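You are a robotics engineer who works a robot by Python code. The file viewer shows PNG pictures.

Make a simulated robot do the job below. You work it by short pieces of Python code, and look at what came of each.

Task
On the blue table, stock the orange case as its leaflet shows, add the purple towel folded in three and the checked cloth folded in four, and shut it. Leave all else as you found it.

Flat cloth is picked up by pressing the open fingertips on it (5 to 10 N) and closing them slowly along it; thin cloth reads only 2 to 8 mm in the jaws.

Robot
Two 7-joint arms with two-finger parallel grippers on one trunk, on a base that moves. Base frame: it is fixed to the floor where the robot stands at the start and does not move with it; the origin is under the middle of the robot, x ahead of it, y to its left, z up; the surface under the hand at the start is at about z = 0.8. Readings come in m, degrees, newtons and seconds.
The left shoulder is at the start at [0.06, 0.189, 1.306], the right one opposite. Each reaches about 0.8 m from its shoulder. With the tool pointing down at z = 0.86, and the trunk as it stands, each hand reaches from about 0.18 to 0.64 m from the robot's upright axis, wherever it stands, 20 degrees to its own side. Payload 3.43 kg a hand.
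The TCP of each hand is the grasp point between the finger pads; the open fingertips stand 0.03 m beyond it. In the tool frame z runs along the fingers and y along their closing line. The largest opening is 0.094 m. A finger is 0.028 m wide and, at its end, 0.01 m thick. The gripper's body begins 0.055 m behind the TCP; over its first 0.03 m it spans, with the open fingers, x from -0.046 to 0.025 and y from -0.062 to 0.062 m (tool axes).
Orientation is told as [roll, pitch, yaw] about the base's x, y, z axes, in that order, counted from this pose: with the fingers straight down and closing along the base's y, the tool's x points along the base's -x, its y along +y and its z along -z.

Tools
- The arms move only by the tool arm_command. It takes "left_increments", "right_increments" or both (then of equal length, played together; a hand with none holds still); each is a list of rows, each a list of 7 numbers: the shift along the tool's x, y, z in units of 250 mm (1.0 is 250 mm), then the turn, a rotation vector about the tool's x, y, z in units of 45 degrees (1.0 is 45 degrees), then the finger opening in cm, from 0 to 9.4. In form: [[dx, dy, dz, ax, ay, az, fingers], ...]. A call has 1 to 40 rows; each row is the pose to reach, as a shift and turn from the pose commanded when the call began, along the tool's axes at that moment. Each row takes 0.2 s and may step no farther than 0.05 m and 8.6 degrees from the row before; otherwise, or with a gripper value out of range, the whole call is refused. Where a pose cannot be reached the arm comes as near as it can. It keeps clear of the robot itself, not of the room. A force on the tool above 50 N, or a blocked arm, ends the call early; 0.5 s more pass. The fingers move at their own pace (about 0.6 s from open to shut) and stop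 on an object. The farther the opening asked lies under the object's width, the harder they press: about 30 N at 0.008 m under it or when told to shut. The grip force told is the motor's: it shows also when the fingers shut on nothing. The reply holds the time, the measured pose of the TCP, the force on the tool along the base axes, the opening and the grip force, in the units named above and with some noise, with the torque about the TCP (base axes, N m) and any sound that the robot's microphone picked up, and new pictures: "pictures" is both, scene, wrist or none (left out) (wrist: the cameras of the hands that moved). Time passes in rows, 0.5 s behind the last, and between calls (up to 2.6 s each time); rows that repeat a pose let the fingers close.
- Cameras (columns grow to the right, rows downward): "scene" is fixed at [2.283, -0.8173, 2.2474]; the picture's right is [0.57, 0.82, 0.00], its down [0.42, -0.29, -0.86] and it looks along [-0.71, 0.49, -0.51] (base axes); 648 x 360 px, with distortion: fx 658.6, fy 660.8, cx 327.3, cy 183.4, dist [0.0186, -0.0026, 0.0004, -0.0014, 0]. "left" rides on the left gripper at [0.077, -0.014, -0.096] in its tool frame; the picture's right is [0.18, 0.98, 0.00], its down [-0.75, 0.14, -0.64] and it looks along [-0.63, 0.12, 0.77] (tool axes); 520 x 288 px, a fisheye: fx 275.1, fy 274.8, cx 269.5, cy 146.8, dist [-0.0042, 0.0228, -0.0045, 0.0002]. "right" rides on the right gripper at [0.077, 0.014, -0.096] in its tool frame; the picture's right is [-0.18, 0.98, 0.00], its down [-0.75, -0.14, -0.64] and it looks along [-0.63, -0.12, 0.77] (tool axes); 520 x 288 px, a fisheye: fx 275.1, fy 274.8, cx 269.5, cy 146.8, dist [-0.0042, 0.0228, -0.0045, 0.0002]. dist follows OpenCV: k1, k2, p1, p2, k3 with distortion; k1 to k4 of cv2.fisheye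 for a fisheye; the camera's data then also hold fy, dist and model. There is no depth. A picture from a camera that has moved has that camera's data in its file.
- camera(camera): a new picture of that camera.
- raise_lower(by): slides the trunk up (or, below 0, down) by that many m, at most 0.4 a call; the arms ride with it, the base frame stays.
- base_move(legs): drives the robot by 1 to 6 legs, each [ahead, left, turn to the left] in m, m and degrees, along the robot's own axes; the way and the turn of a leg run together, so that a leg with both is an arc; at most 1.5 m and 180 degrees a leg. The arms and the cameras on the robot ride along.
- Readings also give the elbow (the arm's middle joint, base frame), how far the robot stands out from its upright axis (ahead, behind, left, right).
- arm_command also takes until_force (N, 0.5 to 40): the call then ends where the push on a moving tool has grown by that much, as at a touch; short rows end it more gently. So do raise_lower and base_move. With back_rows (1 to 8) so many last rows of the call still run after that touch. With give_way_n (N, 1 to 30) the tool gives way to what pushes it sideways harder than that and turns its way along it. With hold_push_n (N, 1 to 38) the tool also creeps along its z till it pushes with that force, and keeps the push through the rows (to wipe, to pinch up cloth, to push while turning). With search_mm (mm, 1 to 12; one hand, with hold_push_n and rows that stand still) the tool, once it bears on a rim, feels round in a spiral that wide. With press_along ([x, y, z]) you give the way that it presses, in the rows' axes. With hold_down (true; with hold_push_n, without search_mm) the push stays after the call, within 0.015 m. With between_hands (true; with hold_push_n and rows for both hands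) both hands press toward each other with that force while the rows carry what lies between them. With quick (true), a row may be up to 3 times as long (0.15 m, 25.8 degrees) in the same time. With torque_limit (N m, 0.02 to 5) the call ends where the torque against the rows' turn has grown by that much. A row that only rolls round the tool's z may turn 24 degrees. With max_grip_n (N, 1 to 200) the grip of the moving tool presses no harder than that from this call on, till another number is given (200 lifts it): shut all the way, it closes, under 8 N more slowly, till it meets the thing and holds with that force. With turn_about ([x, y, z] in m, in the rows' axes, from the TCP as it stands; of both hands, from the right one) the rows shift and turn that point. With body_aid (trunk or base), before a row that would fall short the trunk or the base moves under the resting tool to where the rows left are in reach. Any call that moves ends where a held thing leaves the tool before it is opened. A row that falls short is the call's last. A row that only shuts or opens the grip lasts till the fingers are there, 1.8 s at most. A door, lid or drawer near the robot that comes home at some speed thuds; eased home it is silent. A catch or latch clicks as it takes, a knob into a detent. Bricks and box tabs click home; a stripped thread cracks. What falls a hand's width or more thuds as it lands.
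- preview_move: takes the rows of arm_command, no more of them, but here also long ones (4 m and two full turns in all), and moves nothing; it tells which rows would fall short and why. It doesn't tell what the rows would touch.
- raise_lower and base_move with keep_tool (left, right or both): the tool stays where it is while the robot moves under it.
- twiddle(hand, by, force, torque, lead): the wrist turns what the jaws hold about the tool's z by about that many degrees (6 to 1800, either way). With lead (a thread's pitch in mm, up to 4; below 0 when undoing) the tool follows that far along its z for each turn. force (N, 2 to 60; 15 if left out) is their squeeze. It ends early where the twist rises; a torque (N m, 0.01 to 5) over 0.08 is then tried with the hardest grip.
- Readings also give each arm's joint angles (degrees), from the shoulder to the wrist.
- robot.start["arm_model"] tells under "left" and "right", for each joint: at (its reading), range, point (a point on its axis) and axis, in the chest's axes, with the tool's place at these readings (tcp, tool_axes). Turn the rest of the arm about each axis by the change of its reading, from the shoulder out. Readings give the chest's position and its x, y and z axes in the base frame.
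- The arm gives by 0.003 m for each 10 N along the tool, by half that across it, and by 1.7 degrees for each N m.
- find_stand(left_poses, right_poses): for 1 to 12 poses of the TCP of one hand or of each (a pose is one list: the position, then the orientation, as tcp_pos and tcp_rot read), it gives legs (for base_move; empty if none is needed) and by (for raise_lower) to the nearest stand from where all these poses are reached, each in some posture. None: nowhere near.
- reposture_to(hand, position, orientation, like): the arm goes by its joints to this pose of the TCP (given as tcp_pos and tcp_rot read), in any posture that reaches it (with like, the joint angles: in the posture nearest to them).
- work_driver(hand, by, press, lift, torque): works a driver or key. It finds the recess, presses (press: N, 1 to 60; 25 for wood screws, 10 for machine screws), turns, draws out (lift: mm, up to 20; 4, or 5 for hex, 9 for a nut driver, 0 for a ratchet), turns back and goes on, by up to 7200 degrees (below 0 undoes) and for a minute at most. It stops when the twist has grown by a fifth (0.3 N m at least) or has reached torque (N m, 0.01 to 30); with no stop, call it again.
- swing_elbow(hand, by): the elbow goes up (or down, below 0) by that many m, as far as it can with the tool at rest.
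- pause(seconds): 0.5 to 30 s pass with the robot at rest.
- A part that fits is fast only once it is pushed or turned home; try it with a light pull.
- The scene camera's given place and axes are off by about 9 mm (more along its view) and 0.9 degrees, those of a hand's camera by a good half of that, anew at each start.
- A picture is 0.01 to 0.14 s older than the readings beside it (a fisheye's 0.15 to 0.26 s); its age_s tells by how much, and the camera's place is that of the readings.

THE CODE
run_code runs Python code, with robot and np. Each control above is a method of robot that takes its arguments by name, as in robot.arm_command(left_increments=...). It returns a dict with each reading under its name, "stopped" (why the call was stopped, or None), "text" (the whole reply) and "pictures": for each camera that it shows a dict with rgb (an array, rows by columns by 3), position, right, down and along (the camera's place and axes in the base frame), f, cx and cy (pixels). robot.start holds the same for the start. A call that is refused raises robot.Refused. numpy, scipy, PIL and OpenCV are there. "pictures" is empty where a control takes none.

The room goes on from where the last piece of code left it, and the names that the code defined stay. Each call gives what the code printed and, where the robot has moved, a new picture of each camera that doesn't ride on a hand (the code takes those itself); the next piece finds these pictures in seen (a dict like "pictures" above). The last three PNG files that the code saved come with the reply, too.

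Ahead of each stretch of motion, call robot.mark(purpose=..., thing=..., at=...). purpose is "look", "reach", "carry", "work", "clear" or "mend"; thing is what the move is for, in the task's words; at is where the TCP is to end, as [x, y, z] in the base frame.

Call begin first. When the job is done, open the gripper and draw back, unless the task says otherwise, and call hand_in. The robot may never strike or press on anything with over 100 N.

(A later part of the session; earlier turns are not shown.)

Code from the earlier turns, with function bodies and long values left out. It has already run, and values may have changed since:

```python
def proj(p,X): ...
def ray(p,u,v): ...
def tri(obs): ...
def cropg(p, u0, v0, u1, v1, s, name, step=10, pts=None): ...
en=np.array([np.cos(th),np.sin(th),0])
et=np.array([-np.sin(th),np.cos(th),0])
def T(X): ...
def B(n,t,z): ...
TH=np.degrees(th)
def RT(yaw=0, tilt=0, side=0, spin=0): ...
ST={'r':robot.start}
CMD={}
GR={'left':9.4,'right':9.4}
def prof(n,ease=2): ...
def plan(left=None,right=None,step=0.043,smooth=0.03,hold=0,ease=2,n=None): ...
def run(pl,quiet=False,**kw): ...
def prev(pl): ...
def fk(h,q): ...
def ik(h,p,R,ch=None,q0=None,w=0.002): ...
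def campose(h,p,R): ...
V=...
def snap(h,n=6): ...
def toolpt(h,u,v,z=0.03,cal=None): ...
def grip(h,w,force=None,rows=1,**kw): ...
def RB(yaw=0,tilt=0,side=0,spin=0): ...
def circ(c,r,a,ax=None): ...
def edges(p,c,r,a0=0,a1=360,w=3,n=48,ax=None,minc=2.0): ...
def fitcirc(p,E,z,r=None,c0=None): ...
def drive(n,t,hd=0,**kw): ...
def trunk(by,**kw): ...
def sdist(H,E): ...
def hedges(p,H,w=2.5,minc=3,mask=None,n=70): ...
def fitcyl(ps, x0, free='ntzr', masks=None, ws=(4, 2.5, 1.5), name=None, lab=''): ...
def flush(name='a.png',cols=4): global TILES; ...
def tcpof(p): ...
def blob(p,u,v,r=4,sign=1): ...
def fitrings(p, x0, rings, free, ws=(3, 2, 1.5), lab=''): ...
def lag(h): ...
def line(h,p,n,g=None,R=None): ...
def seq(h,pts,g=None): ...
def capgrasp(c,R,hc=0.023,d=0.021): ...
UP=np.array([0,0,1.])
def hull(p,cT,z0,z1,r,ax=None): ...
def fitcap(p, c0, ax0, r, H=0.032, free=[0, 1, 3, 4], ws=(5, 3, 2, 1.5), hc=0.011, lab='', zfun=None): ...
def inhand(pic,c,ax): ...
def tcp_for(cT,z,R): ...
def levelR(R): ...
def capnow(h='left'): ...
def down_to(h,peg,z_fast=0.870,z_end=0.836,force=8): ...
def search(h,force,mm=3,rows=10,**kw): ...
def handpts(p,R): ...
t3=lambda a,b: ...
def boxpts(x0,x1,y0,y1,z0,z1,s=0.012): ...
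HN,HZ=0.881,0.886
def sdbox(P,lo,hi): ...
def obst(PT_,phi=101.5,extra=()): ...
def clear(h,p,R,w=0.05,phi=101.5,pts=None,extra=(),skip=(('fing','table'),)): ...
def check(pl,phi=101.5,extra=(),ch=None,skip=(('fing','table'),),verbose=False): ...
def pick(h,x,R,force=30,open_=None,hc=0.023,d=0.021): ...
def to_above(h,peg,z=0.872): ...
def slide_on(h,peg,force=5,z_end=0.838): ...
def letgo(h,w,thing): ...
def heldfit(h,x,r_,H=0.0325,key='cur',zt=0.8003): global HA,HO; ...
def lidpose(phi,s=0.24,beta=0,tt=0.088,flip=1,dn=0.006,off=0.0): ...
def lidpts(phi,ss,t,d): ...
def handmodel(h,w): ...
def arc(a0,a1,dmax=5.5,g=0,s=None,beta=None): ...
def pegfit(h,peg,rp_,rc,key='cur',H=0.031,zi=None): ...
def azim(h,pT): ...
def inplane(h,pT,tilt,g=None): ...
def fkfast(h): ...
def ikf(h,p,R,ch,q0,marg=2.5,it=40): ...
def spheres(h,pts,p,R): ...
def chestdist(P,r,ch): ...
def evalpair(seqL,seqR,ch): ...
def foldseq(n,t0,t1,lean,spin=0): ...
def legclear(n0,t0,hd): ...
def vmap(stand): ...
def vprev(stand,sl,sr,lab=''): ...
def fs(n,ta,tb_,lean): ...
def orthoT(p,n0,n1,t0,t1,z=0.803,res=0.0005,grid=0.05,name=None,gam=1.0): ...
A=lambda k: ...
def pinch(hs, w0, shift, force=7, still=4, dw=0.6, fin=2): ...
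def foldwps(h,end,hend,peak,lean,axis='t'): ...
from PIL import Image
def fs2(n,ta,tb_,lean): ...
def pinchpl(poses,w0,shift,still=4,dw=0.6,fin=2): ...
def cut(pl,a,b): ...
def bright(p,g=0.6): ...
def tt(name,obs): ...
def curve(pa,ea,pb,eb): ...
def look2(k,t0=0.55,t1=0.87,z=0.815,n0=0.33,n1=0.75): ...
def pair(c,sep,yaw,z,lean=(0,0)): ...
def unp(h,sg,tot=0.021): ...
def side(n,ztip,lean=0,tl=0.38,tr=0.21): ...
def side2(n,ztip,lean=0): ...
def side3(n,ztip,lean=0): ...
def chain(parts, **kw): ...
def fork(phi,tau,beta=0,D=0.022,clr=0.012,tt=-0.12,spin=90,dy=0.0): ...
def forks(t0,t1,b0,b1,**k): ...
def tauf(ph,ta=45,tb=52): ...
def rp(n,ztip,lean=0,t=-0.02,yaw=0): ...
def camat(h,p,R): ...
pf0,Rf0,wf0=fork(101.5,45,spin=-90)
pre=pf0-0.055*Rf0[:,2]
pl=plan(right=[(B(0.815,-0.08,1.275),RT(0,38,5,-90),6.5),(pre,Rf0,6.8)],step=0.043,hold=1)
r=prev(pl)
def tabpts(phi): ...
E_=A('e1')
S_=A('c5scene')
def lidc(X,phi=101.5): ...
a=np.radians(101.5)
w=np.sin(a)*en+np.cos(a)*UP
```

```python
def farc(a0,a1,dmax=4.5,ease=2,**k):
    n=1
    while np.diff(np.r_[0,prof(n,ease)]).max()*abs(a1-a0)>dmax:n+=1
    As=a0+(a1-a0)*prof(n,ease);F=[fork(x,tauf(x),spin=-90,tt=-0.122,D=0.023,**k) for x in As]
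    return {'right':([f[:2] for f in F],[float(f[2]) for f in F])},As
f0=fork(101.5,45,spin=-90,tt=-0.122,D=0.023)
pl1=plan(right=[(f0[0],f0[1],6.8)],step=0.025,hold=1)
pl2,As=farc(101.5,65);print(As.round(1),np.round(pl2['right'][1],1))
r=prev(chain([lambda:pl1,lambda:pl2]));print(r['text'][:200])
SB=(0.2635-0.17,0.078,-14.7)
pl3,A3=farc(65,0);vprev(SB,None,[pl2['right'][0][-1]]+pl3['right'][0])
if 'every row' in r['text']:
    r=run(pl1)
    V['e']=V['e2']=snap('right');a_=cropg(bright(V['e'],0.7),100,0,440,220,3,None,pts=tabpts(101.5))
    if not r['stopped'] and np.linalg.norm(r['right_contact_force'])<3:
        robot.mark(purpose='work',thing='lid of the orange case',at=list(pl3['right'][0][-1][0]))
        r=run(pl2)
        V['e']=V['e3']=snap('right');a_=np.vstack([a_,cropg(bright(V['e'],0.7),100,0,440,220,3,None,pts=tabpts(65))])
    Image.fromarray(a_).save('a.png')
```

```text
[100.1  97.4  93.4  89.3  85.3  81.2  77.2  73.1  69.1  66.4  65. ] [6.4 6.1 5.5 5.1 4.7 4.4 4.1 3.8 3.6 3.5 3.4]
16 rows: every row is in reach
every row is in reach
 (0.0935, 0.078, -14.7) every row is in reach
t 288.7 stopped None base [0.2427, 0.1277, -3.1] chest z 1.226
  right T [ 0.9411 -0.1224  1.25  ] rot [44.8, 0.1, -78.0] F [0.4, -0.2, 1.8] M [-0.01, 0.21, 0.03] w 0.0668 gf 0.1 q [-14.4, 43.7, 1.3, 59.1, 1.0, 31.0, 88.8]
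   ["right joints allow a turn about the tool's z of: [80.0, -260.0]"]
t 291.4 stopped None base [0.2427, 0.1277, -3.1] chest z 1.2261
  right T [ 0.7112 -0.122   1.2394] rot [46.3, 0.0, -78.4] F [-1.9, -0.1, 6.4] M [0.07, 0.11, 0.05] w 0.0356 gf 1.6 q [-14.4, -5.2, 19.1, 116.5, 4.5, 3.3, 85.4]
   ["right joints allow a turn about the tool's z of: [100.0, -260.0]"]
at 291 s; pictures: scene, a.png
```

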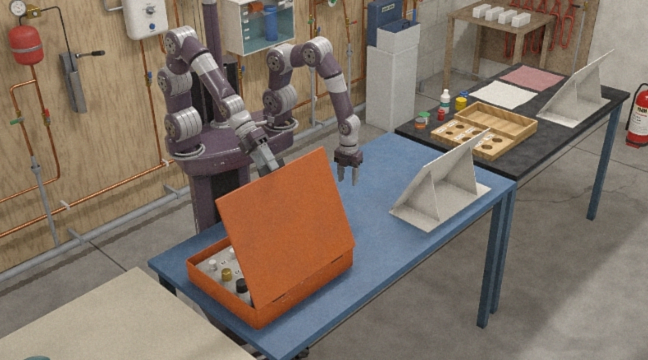

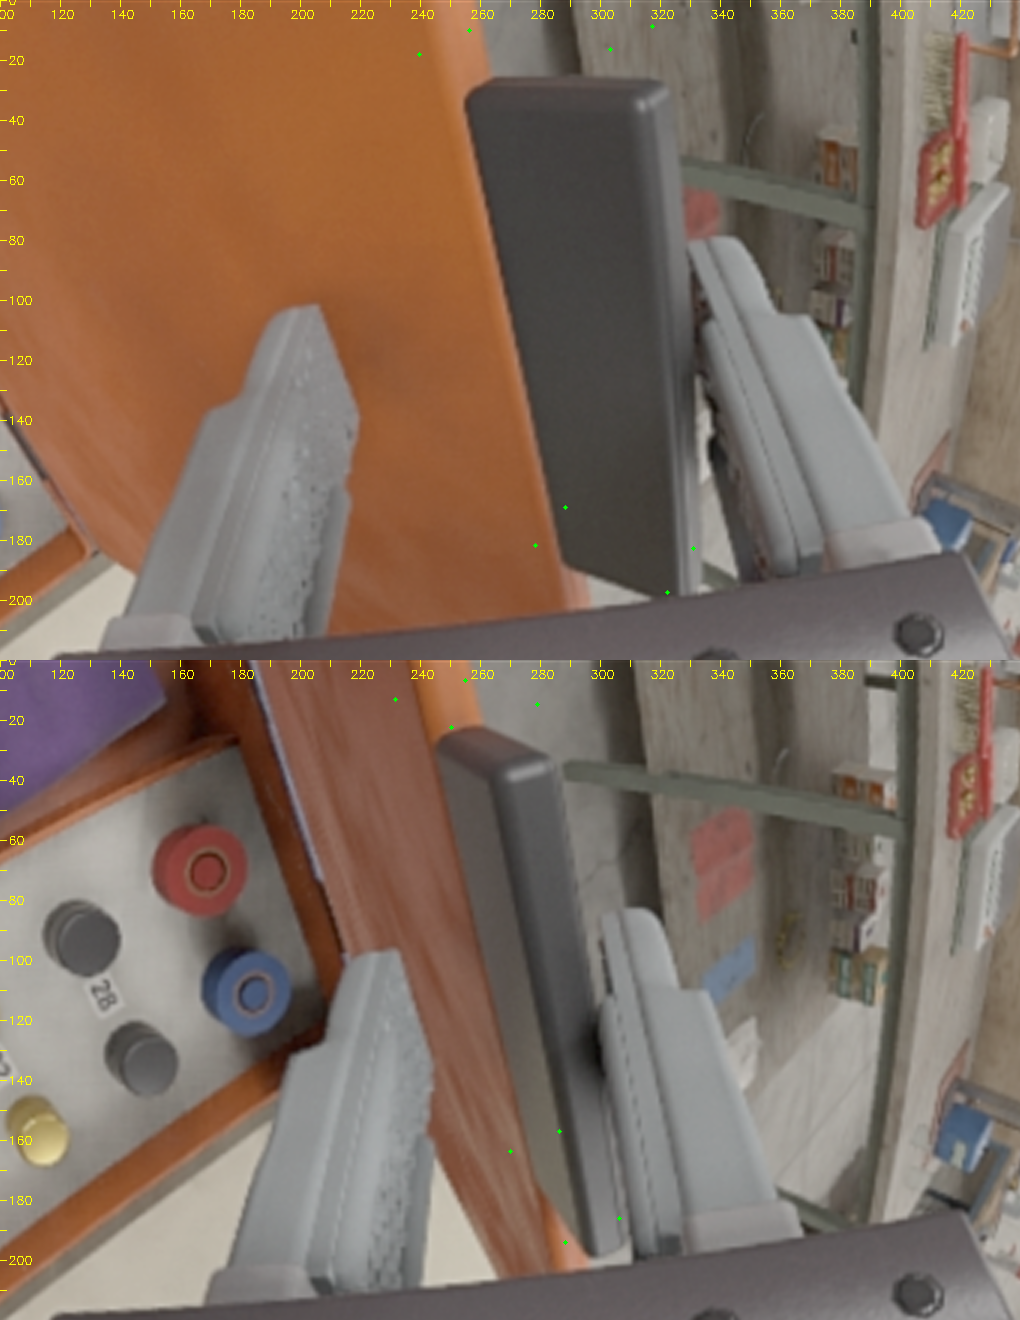

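```python
p,R=CMD['right']
r=run({'right':([(p-0.005*R[:,2],R)]*2,[GR['right']]*2)})
print(r.get('right_mean force'))
V['e']=V['e4']=snap('right');cropg(bright(V['e'],0.7),100,0,440,220,4,'a.png',pts=tabpts(65))
V['e4s']=snap('scene')
Image.fromarray(np.hstack([cropg(V[k],180,225,290,335,6,None) for k in('c5scene','e4s')])).save('b.png')
```

```text
t 291.8 stopped None base [0.2428, 0.1277, -3.1] chest z 1.226
  right T [ 0.7097 -0.1224  1.2405] rot [45.9, 0.1, -78.3] F [-0.2, -0.3, 0.5] M [0.03, 0.3, 0.03] w 0.0354 gf 0.8 q [-14.4, -5.6, 18.8, 116.8, 4.2, 4.1, 85.7]
   ["right joints allow a turn about the tool's z of: [110.0, -260.0]"]
None
at 292 s; pictures: scene, a.png, b.png
```

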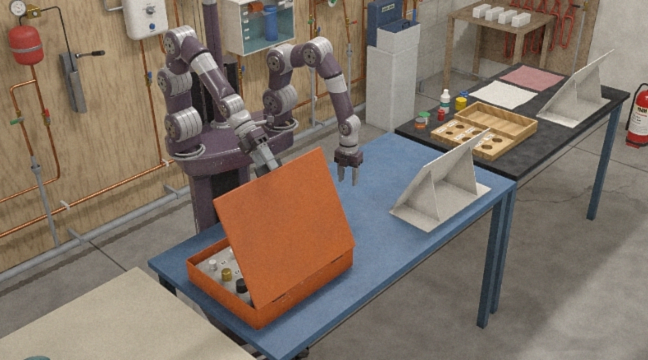

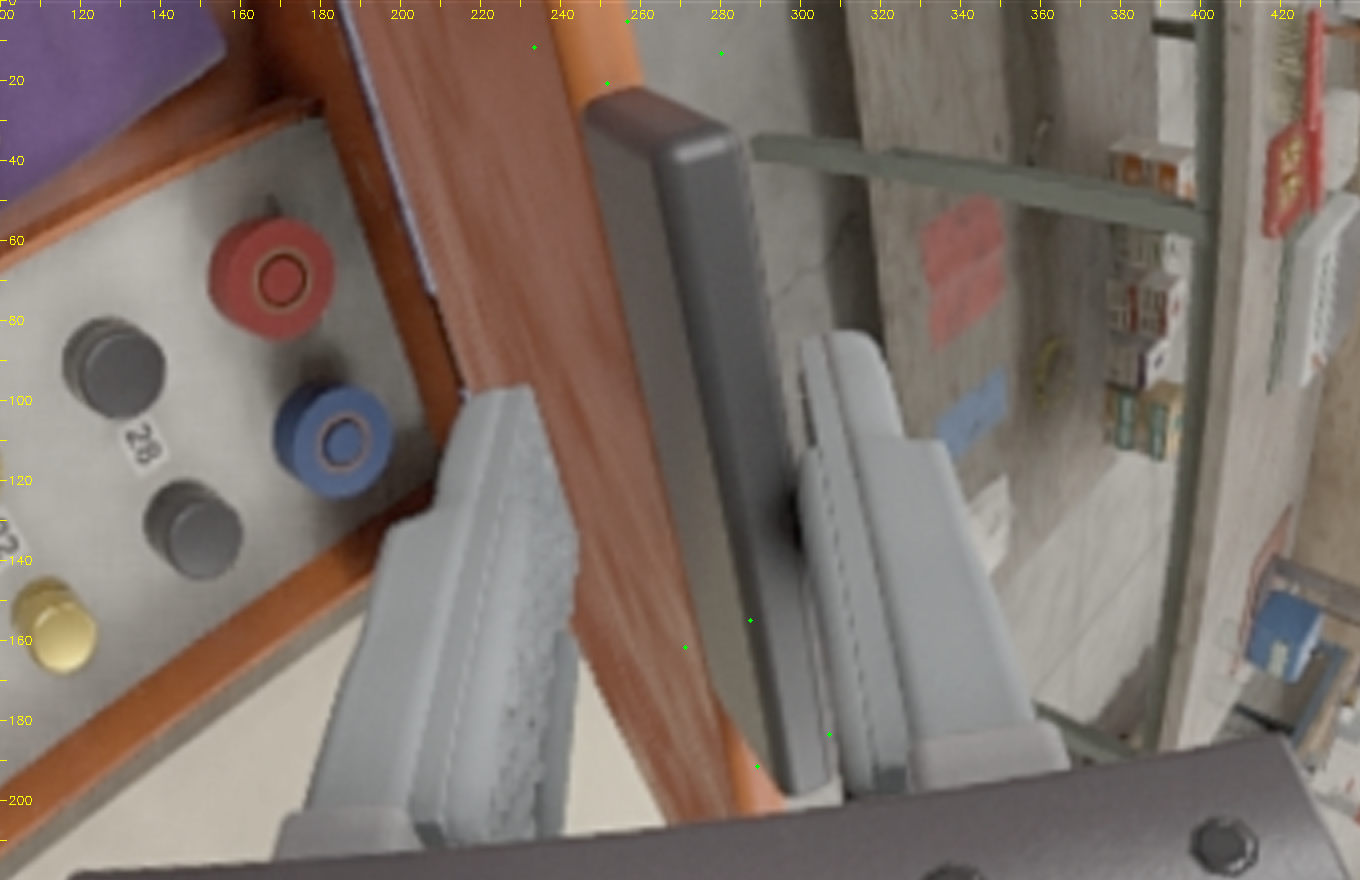

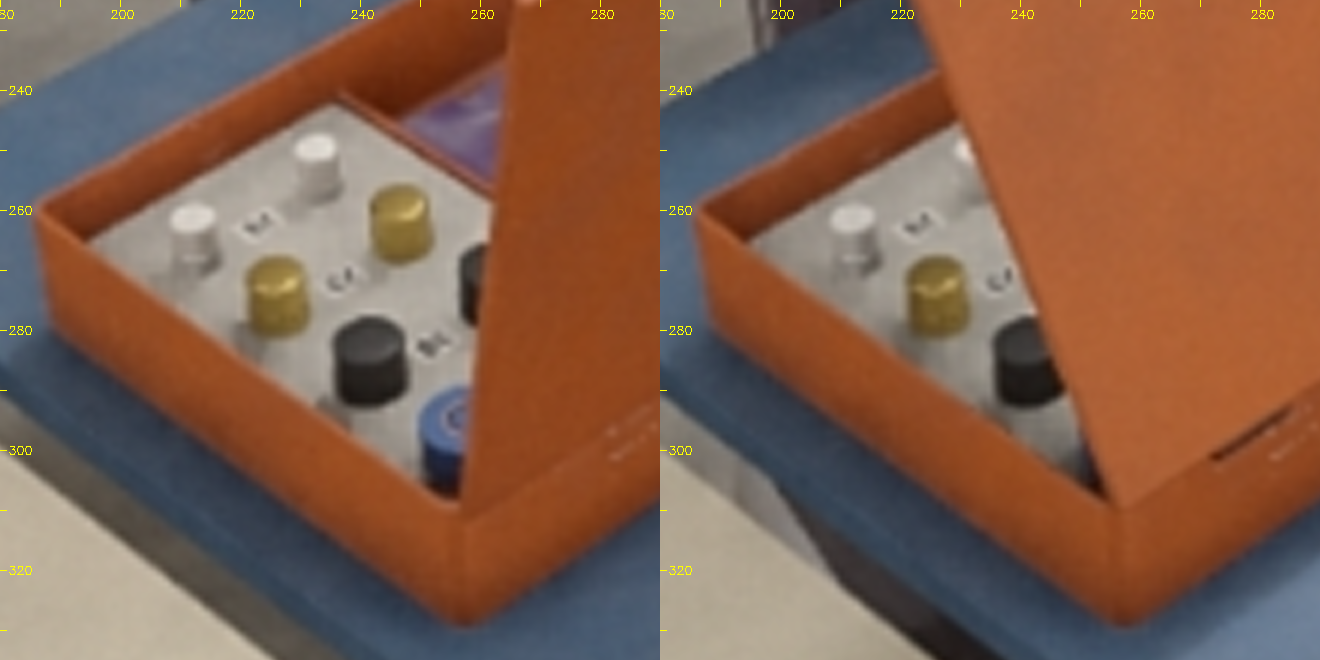

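```python
hd=ST['r']['robot x, y, heading'][2]-TH
r=drive(0.0935,0.078,hd,keep_tool='right')
V['e']=V['e5']=snap('right');cropg(bright(V['e'],0.7),100,0,440,220,4,'a.png',pts=tabpts(65));
```

```text
leg [-0.16496843401909375, -0.0414161138896916, 4.440892098500626e-16]
t 295.7 stopped None base [0.0794, 0.0992, -2.9] chest z 1.2259
  left T [0.5078 0.2969 0.9974] rot [-0.2, 0.1, -63.4] F [0.3, -0.3, 0.5] M [0.03, 0.04, 0.0] w 0.046 gf 0.1 q [23.9, 8.0, 49.1, 100.8, -0.2, 22.3, -84.2]
  right T [ 0.711  -0.1208  1.2412] rot [45.9, 0.1, -78.2] F [-0.7, -0.7, 1.1] M [-0.03, 0.18, 0.0] w 0.0354 gf 0.6 q [-14.2, 27.1, 10.1, 78.9, 1.6, 17.9, 88.2]
base T [0.0978 0.0811 0.    ] [0.69, 0.26, 0.4, 0.27]
at 296 s; pictures: scene, a.png
```

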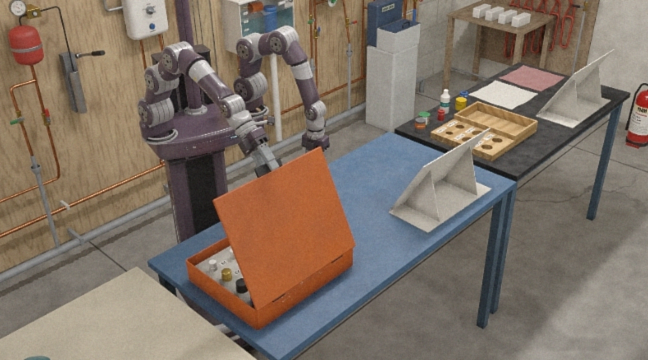

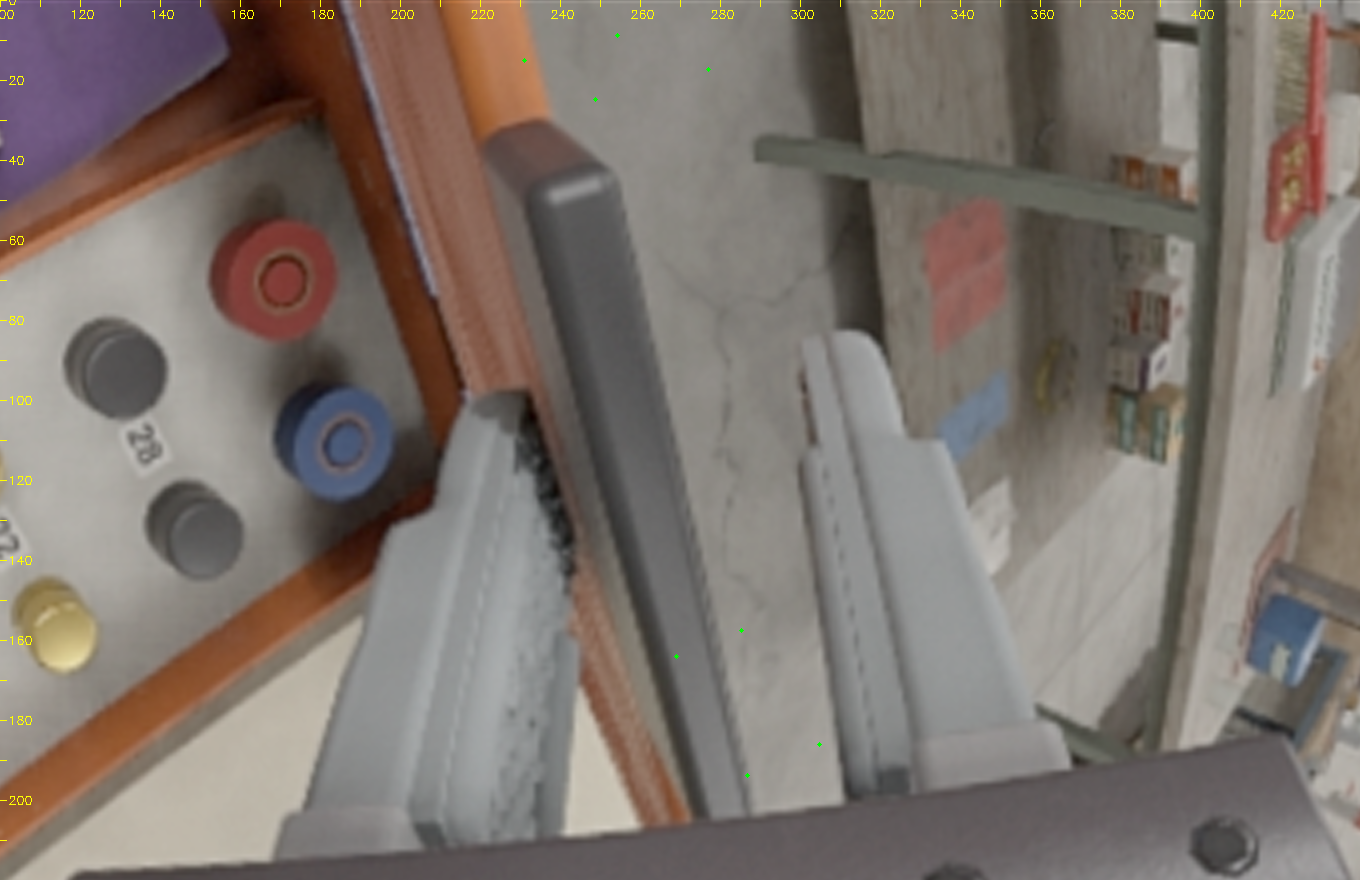

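```python
As=np.r_[63.5,60.5,np.arange(56,9,-5.0),7,4.3,2.6,1.4,0.4,-0.4]
F=[fork(x,tauf(x),spin=-90,tt=-0.122,D=0.021+0.004*(1-max(x,0)/65)) for x in As]
ws=[max(float(f[2]),3.0) for f in F];print(As,np.round(ws,1))
pl={'right':([f[:2] for f in F],ws)}
r=prev(pl);print(r['text'][:200]);print(T(F[-1][0]))
if 'every row' in r['text']:
    r=run(pl);print([l for l in r['text'].split('\n') if 'sound' in l or 'hear' in l])
    V['e']=V['e6']=snap('right');cropg(bright(V['e'],0.7),60,0,440,240,4,'a.png',pts=tabpts(0))
    V['e6s']=snap('scene');cropg(V['e6s'],160,170,380,340,6,'b.png');
```

```text
[63.5 60.5 56.  51.  46.  41.  36.  31.  26.  21.  16.  11.   7.   4.3  2.6  1.4  0.4 -0.4] [3.3 3.2 3.  3.  3.  3.  3.  3.  3.1 3.3 3.6 3.9 4.2 4.3 4.4 4.6 4.7 4.7]
18 rows: right hand would fall short: row 7 (row 7: joint 2 at its end (1 is at the shoulder); short by 0.033 m and 1.0 degrees; another posture of the arm reaches the last pose; with body_aid the robot looks for a place from which the rows are in reach)
right hand would fall short: row 7 (row 7: joint 2 at its end (1 is at the shoulder); short by 0.033 m and 1.0 degrees; another posture of the arm reaches the last pose; with body_aid the robot looks 
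[ 0.4999 -0.122   0.9024]
at 296 s; pictures: scene
```

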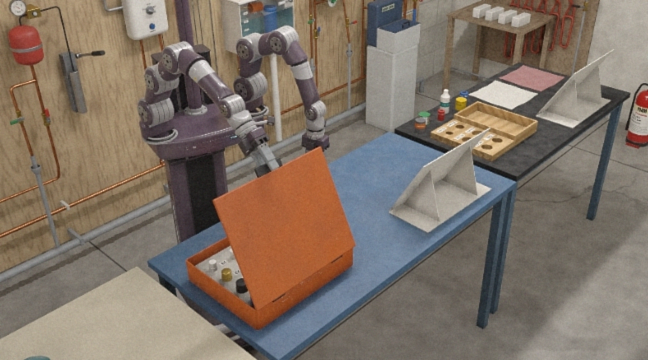

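```python
def fpath(step,tmid,tend,tt=-0.122,beta=0,a0=56):
    As=np.r_[63.5,60.5,np.arange(a0,9,-step),7,4.3,2.6,1.4,0.4,-0.4]
    F=[fork(x,np.interp(x,[0,35,65],[tend,tmid,46]),beta*min(1,(65-x)/20),spin=-90,tt=np.interp(x,[45,65],[tt,-0.121]),D=0.021+0.004*(1-max(x,0)/65)) for x in As]
    return {'right':([f[:2] for f in F],[max(float(f[2]),3.0) for f in F])},As
for tmid,tend in ((48.7,52),(55,52),(60,55),(42,50)):
    for tt_ in (-0.122,-0.115,-0.13):
        o=[]
        for step in (5,4.3,3.7):
            pl,As=fpath(step,tmid,tend,tt_);t_=prev(pl)['text'];o.append('ok' if 'every row' in t_ else t_[t_.find('short:')+7:][:48])
        print(tmid,tend,tt_,o)
```

```text
18 rows: right hand would fall short: row 7 (row 7: joint 2 at its end (1 is at the shoulder); short by 0.033 m and 1.0 degrees; another posture of the arm reaches the last pose; with body_aid the robot looks for a place from which the rows are in reach)
19 rows: every row is in reach
21 rows: every row is in reach
48.7 52 -0.122 ['row 7 (row 7: joint 2 at its end (1 is at the sh', 'ok', 'ok']
18 rows: every row is in reach
19 rows: every row is in reach
21 rows: every row is in reach
48.7 52 -0.115 ['ok', 'ok', 'ok']
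18 rows: right hand would fall short: row 6, 8, 9, 10, 11, 12, 13, 14, 15, 16, 17, 18 (row 6: joint 2 at its end (1 is at the shoulder); short by 0.004 m and 0.0 degrees; another posture of the arm reaches the last pose; with body_aid the robot looks for a place from which the rows are in reach)
19 rows: right hand would fall short: row 7, 9, 10, 11, 12, 13, 14, 15, 16, 17, 18, 19 (row 7: joint 2 at its end (1 is at the shoulder); short by 0.017 m and 0.0 degrees; another posture of the arm reaches the last pose; with body_aid the robot looks for a place from which the rows are in reach)
21 rows: right hand would fall short: row 8, 10, 11, 12, 13, 14, 15, 16, 17, 18, 19, 20, 21 (row 8: joint 2 at its end (1 is at the shoulder); short by 0.023 m and 0.0 degrees; another posture of the arm reaches the last pose; with body_aid the robot looks for a place from which the rows are in reach)
48.7 52 -0.13 ['row 6, 8, 9, 10, 11, 12, 13, 14, 15, 16, 17, 18 ', 'row 7, 9, 10, 11, 12, 13, 14, 15, 16, 17, 18, 19', 'row 8, 10, 11, 12, 13, 14, 15, 16, 17, 18, 19, 2']
18 rows: every row is in reach
19 rows: every row is in reach
21 rows: every row is in reach
55 52 -0.122 ['ok', 'ok', 'ok']
18 rows: every row is in reach
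19 rows: every row is in reach
21 rows: every row is in reach
55 52 -0.115 ['ok', 'ok', 'ok']
18 rows: right hand would fall short: row 6, 7, 8, 9, 10, 11, 12, 13, 14, 15, 16, 17, 18 (row 6: joint 2 at its end (1 is at the shoulder); short by 0.032 m and 2.0 degrees; another posture of the arm reaches the last pose; with body_aid the robot looks for a place from which the rows are in reach)
19 rows: right hand would fall short: row 6, 7, 8, 9, 10, 11, 12, 13, 14, 15, 16, 17, 18, 19 (row 6: joint 2 at its end (1 is at the shoulder); short by 0.018 m and 1.0 degrees; another posture of the arm reaches the last pose; with body_aid the robot looks for a place from which the rows are in reach)
21 rows: right hand would fall short: row 6, 8, 9, 10, 11, 12, 13, 14, 15, 16, 17, 18, 19, 20, 21 (row 6: joint 2 at its end (1 is at the shoulder); short by 0.008 m and 0.0 degrees; another posture of the arm reaches the last pose; with body_aid the robot looks for a place from which the rows are in reach)
55 52 -0.13 ['row 6, 7, 8, 9, 10, 11, 12, 13, 14, 15, 16, 17, ', 'row 6, 7, 8, 9, 10, 11, 12, 13, 14, 15, 16, 17, ', 'row 6, 8, 9, 10, 11, 12, 13, 14, 15, 16, 17, 18,']
18 rows: every row is in reach
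19 rows: every row is in reach
21 rows: every row is in reach
60 55 -0.122 ['ok', 'ok', 'ok']
18 rows: every row is in reach
19 rows: every row is in reach
21 rows: every row is in reach
60 55 -0.115 ['ok', 'ok', 'ok']
18 rows: right hand would fall short: row 6, 7, 8, 9, 10, 11, 12, 13, 14, 15, 16, 17, 18 (row 6: joint 2, 5 at its end (1 is at the shoulder); short by 0.012 m and 1.0 degrees; another posture of the arm reaches the last pose; with body_aid the robot looks for a place from which the rows are in reach)
19 rows: right hand would fall short: row 7, 8, 9, 10, 11, 12, 13, 14, 15, 16, 17, 18, 19 (row 7: joint 2, 5 at its end (1 is at the shoulder); short by 0.029 m and 2.0 degrees; another posture of the arm reaches the last pose; with body_aid the robot looks for a place from which the rows are in reach)
21 rows: right hand would fall short: row 7, 8, 9, 10, 11, 12, 13, 14, 15, 16, 17, 18, 19, 20, 21 (row 7: joint 2, 5 at its end (1 is at the shoulder); short by 0.013 m and 1.0 degrees; another posture of the arm reaches the last pose; with body_aid the robot looks for a place from which the rows are in reach)
60 55 -0.13 ['row 6, 7, 8, 9, 10, 11, 12, 13, 14, 15, 16, 17, ', 'row 7, 8, 9, 10, 11, 12, 13, 14, 15, 16, 17, 18,', 'row 7, 8, 9, 10, 11, 12, 13, 14, 15, 16, 17, 18,']
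18 rows: every row is in reach
19 rows: right hand would fall short: row 10, 11, 12, 13, 14, 15, 16, 17, 18, 19 (row 10: joint 2, 5 at its end (1 is at the shoulder); short by 0.019 m and 1.0 degrees; another posture of the arm reaches the last pose; with body_aid the robot looks for a place from which the rows are in reach)
21 rows: every row is in reach
42 50 -0.122 ['ok', 'row 10, 11, 12, 13, 14, 15, 16, 17, 18, 19 (row ', 'ok']
18 rows: every row is in reach
19 rows: every row is in reach
21 rows: every row is in reach
42 50 -0.115 ['ok', 'ok', 'ok']
18 rows: right hand would fall short: row 10, 11, 12, 13, 14, 15, 16, 17, 18 (row 10: joint 2, 5 at its end (1 is at the shoulder); short by 0.033 m and 1.0 degrees; another posture of the arm reaches the last pose; with body_aid the robot looks for a place from which the rows are in reach)
19 rows: right hand would fall short: row 11, 12, 13, 14, 15, 16, 17, 18, 19 (row 11: joint 2, 5 at its end (1 is at the shoulder); short by 0.029 m and 1.0 degrees; another posture of the arm reaches the last pose; with body_aid the robot looks for a place from which the rows are in reach)
21 rows: right hand would fall short: row 12, 13, 14, 15, 16, 17, 18, 19, 20, 21 (row 12: joint 2, 5 at its end (1 is at the shoulder); short by 0.025 m and 1.0 degrees; another posture of the arm reaches the last pose; with body_aid the robot looks for a place from which the rows are in reach)
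42 50 -0.13 ['row 10, 11, 12, 13, 14, 15, 16, 17, 18 (row 10: ', 'row 11, 12, 13, 14, 15, 16, 17, 18, 19 (row 11: ', 'row 12, 13, 14, 15, 16, 17, 18, 19, 20, 21 (row ']
at 296 s; pictures: scene
```

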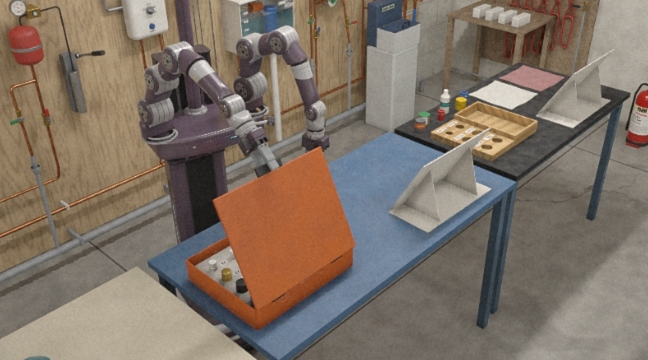

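```python
pl,As=fpath(4.6,56,54,-0.116)
r=prev(pl)
if 'every row' in r['text']:
    r=run(pl);print(r['text'])
    V['e']=V['e6']=snap('right');cropg(bright(V['e'],0.7),60,0,440,240,4,'a.png',pts=tabpts(0))
    V['e6s']=snap('scene');cropg(V['e6s'],160,170,380,340,6,'b.png');
```

```text
19 rows: every row is in reach
t 300.1 stopped None base [0.0795, 0.0992, -2.9] chest z 1.2262
  right T [ 0.4985 -0.1159  0.9053] rot [55.0, -0.1, -78.5] F [-1.8, -0.4, 11.6] M [0.02, -0.13, 0.04] w 0.0473 gf 2.8 q [-15.4, 39.7, 57.6, 96.8, 0.9, -69.1, 90.2]
   ["right joints allow a turn about the tool's z of: [80.0, -260.0]"]
t: 300.1
left_tcp_pos: [0.4367, 0.3935, 0.9976]
left_tcp_rot: [-0.2, 0.1, -63.4]
left_contact_force: [0.3, -0.2, 0.5]
left_torque: [0.02, 0.05, 0.0]
left_grip_width: 0.046
left_grasp_force: 0.1
left_joint angles: [23.8, 8.1, 49.0, 100.7, -0.2, 22.3, -84.1]
left_elbow: [0.3119, 0.3448, 1.4409]
right_tcp_pos: [0.5116, -0.0129, 0.9053]
right_tcp_rot: [55.0, -0.1, -78.5]
right_contact_force: [-1.8, -0.4, 11.6]
right_torque: [0.02, -0.13, 0.04]
right_grip_width: 0.0473
right_grasp_force: 2.8
right_joint angles: [-15.4, 39.7, 57.6, 96.8, 0.9, -69.1, 90.2]
right_elbow: [0.3781, -0.04, 1.2942]
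right joints allow a turn about the tool's z of: [80.0, -260.0]
trunk travel left (down, up): [-0.798, 0.192]
robot x, y, heading: [0.0795, 0.0992, -2.9]
stands out: [0.48, 0.26, 0.4, 0.27]
chest position: [0.0795, 0.098, 1.2262]
chest axes: [[0.9987, -0.0505, -0.0002], [0.0505, 0.9987, -0.0008], [0.0002, 0.0008, 1.0]]
at 300 s; pictures: scene, a.png, b.png
```

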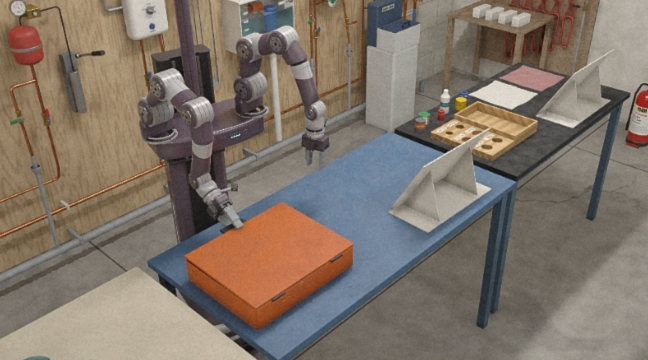

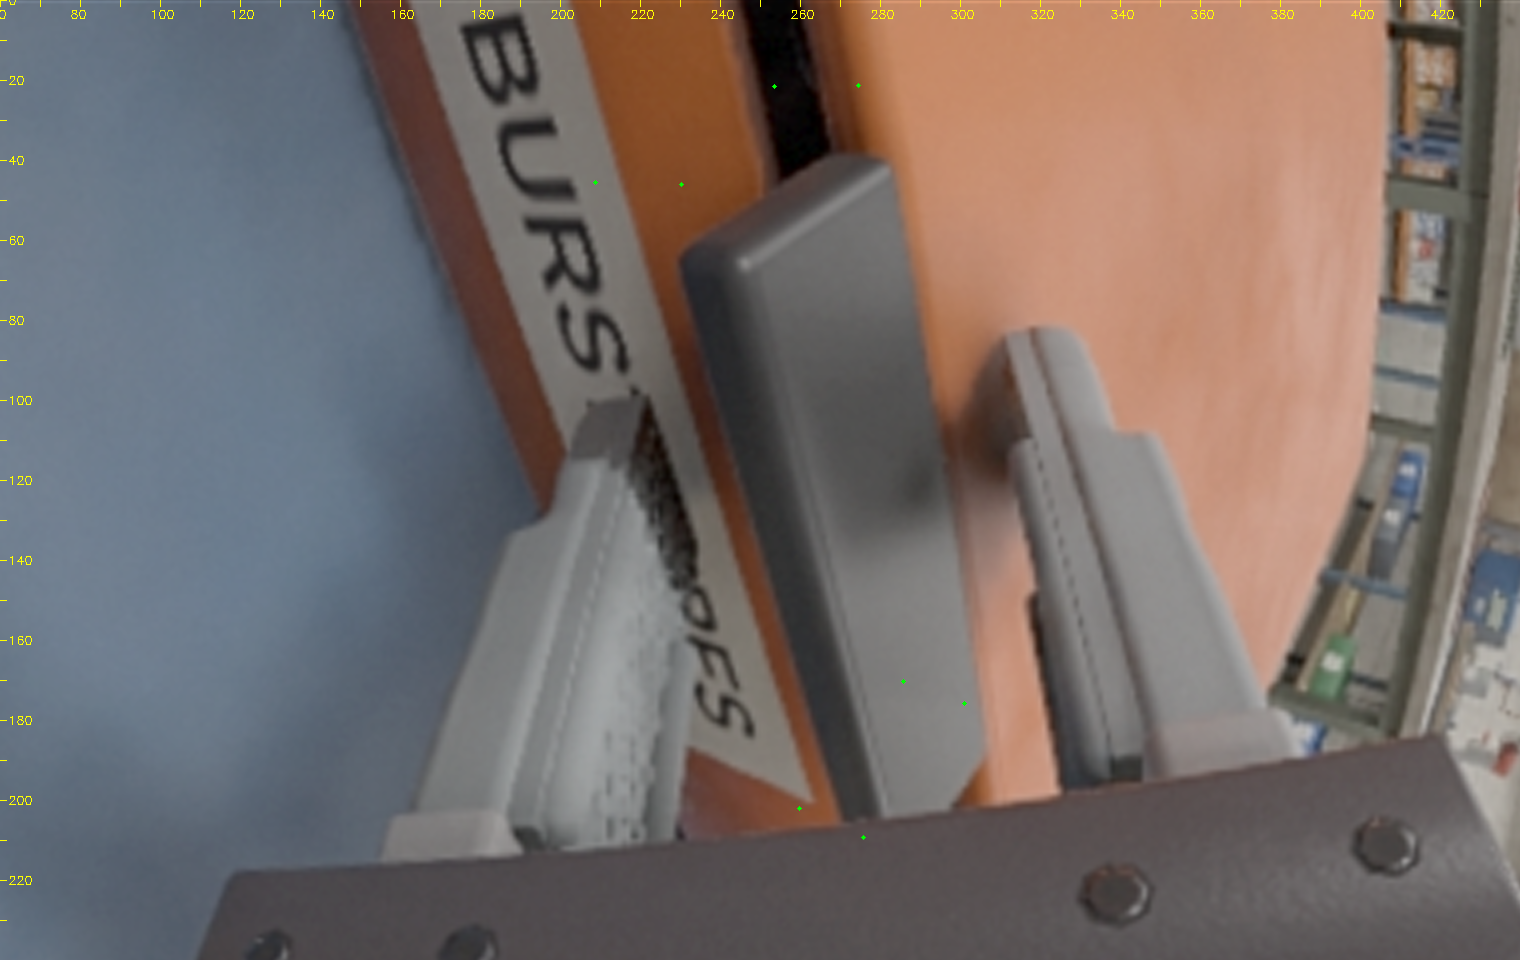

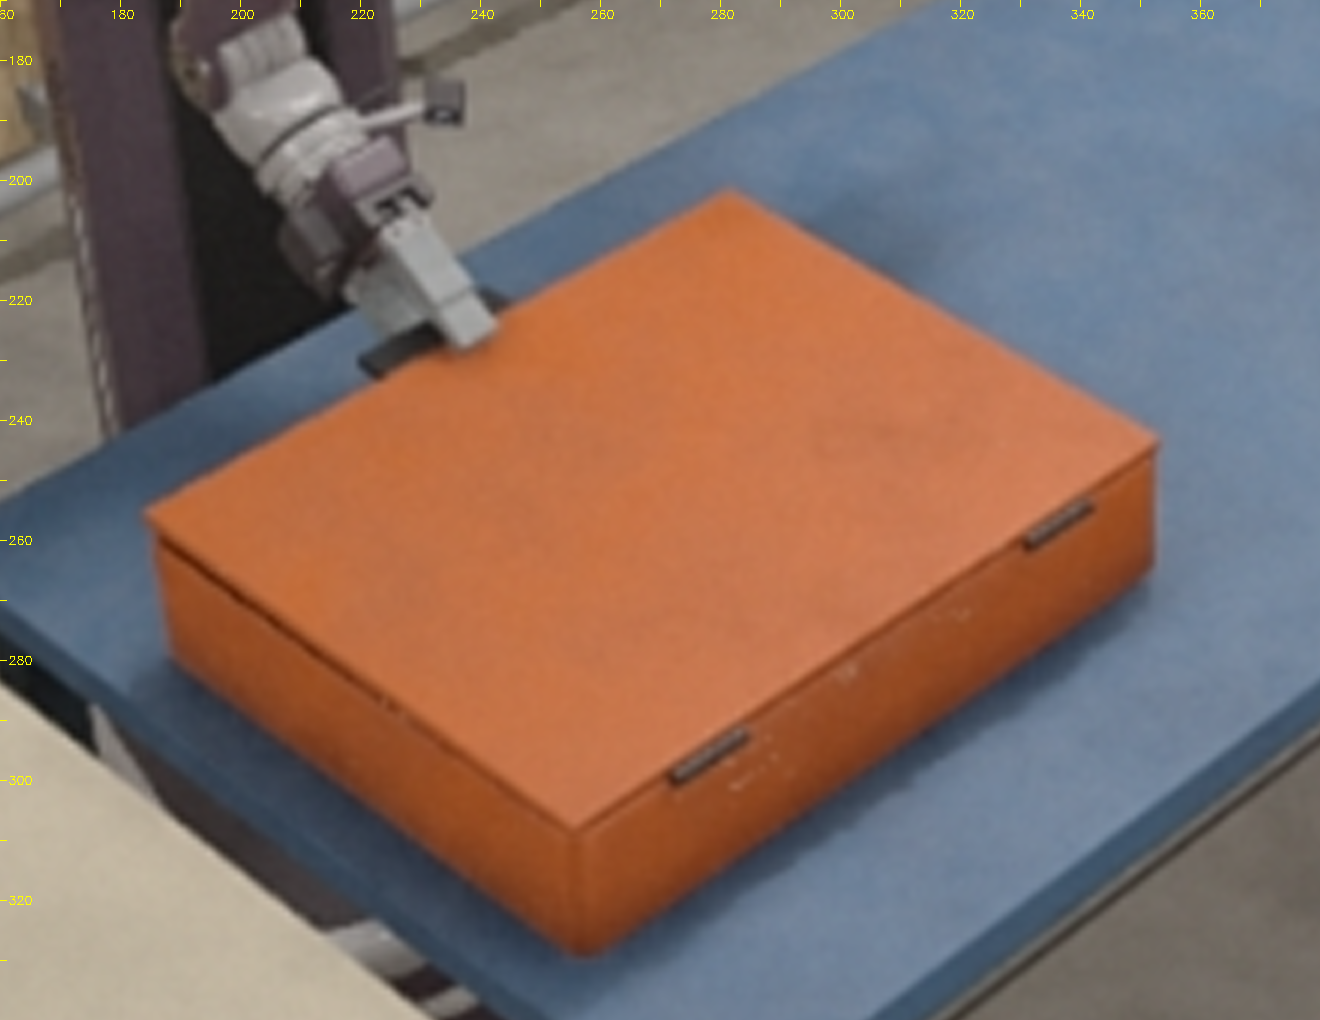

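```python
e4,d3_,d2_,c7,c9,sc=A('e4'),A('d3'),A('d2'),A('c7right'),A('c9right'),A('c5scene')
tt('red',[(e4,170.8,70),(d3_,295.7,173.3),(c7,60.4,227)])
tt('blue',[(e4,185.5,110.5),(c7,38,225.6)])
tt('black1',[(e4,129.8,93),(d3_,249.7,190.7),(d2_,312,164.4),(c7,32,204)])
tt('black2',[(e4,150,135),(c7,13,203.5),(sc,241.7,281.5)])
tt('brass1',[(d2_,258.4,180),(c9,196,159.4),(sc,246.7,258.5)])
tt('brass2',[(e4,115,160),(sc,226.2,270.5)])
tt('white1',[(c9,153,167.4),(sc,232.6,249.6)])
tt('white2',[(c9,176,202),(sc,212.1,261.3)])
# gap at the front wall
E_=A('e6')
for uv in[(244,10),(247,10),(263,10),(268,10),(278,10)]:
    r_=ray(E_,*uv);k=(0.526-E_['position']@en)/(r_@en);print(uv,np.round(T(E_['position']+k*r_),4))
```

```text
red [ 0.8218 -0.1963  0.8631] [array([ 0.4, -2.1]), array([ 1.7, -0. ]), array([-2. , -1.7])]
blue [ 0.8221 -0.2855  0.8615] [array([ 1.5, -2.1]), array([-1.7, -1.4])]
black1 [ 0.7347 -0.1919  0.8754] [array([ 0.8, -1.8]), array([-0.2,  0.1]), array([ 1.9, -1.1]), array([-2.4, -1.7])]
black2 [ 0.7373 -0.2758  0.8725] [array([ 1.2, -5.2]), array([-1.8, -0.4]), array([-1.8,  0. ])]
brass1 [ 0.6588 -0.1862  0.8759] [array([ 0.8, -3.5]), array([1.4, 0.4]), array([-1.3, -1. ])]
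brass2 [ 0.6578 -0.2762  0.8759] [array([ 0.8, -4.1]), array([-2.1, -0.7])]
white1 [ 0.5858 -0.1845  0.8728] [array([ 1.4, -1.4]), array([-0.6, -0.7])]
white2 [ 0.5866 -0.2721  0.8724] [array([ 0.8, -0.9]), array([-0.4, -0.5])]
(244, 10) [ 0.526  -0.0639  0.8817]
(247, 10) [ 0.526  -0.064   0.8836]
(263, 10) [ 0.526  -0.0644  0.8929]
(268, 10) [ 0.526  -0.0645  0.8957]
(278, 10) [ 0.526  -0.0647  0.9011]
at 300 s; pictures: none, as the robot has not moved
```

```python
p,R=CMD['right'];print(T(p),lag('right'))
robot.mark(purpose='work',thing='lid of the orange case',at=list(p-0.008*UP))
r=run(seq('right',[p-d*UP for d in (0.002,0.004,0.006,0.008)]),until_force=26);print(r['text'])
V['e']=V['e7']=snap('right');cropg(bright(V['e'],0.7),60,0,440,240,4,'a.png',pts=tabpts(0))
V['e7s']=snap('scene');cropg(V['e7s'],160,170,380,340,6,'b.png');
```

```text
[ 0.4989 -0.116   0.9019] [ 0.0004 -0.     -0.0034]
t 301.3 stopped None base [0.0796, 0.0992, -2.9] chest z 1.2262
  right T [ 0.4982 -0.1156  0.8973] rot [55.1, -0.1, -78.6] F [-2.6, -1.0, 12.9] M [-0.02, -0.14, 0.02] w 0.0473 gf 3.8 q [-15.5, 41.5, 57.8, 95.2, 1.0, -69.6, 90.2]
   ["right joints allow a turn about the tool's z of: [80.0, -260.0]", 'heard: click']
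t: 301.3
left_tcp_pos: [0.4364, 0.3932, 0.998]
left_tcp_rot: [-0.1, 0.1, -63.4]
left_contact_force: [0.2, -0.3, 0.3]
left_torque: [0.03, 0.04, 0.0]
left_grip_width: 0.046
left_grasp_force: 0.0
left_joint angles: [23.8, 8.1, 49.0, 100.7, -0.2, 22.3, -84.1]
left_elbow: [0.3119, 0.3448, 1.4409]
right_tcp_pos: [0.5113, -0.0127, 0.8973]
right_tcp_rot: [55.1, -0.1, -78.6]
right_contact_force: [-2.6, -1.0, 12.9]
right_torque: [-0.02, -0.14, 0.02]
right_grip_width: 0.0473
right_grasp_force: 3.8
right_joint angles: [-15.5, 41.5, 57.8, 95.2, 1.0, -69.6, 90.2]
right_elbow: [0.3799, -0.0391, 1.2859]
right joints allow a turn about the tool's z of: [80.0, -260.0]
trunk travel left (down, up): [-0.798, 0.192]
robot x, y, heading: [0.0796, 0.0992, -2.9]
stands out: [0.48, 0.26, 0.4, 0.27]
chest position: [0.0791, 0.0976, 1.2262]
chest axes: [[0.9987, -0.0506, 0.0002], [0.0506, 0.9987, -0.0005], [-0.0002, 0.0005, 1.0]]
heard: click
at 301 s; pictures: scene, a.png, b.png
```

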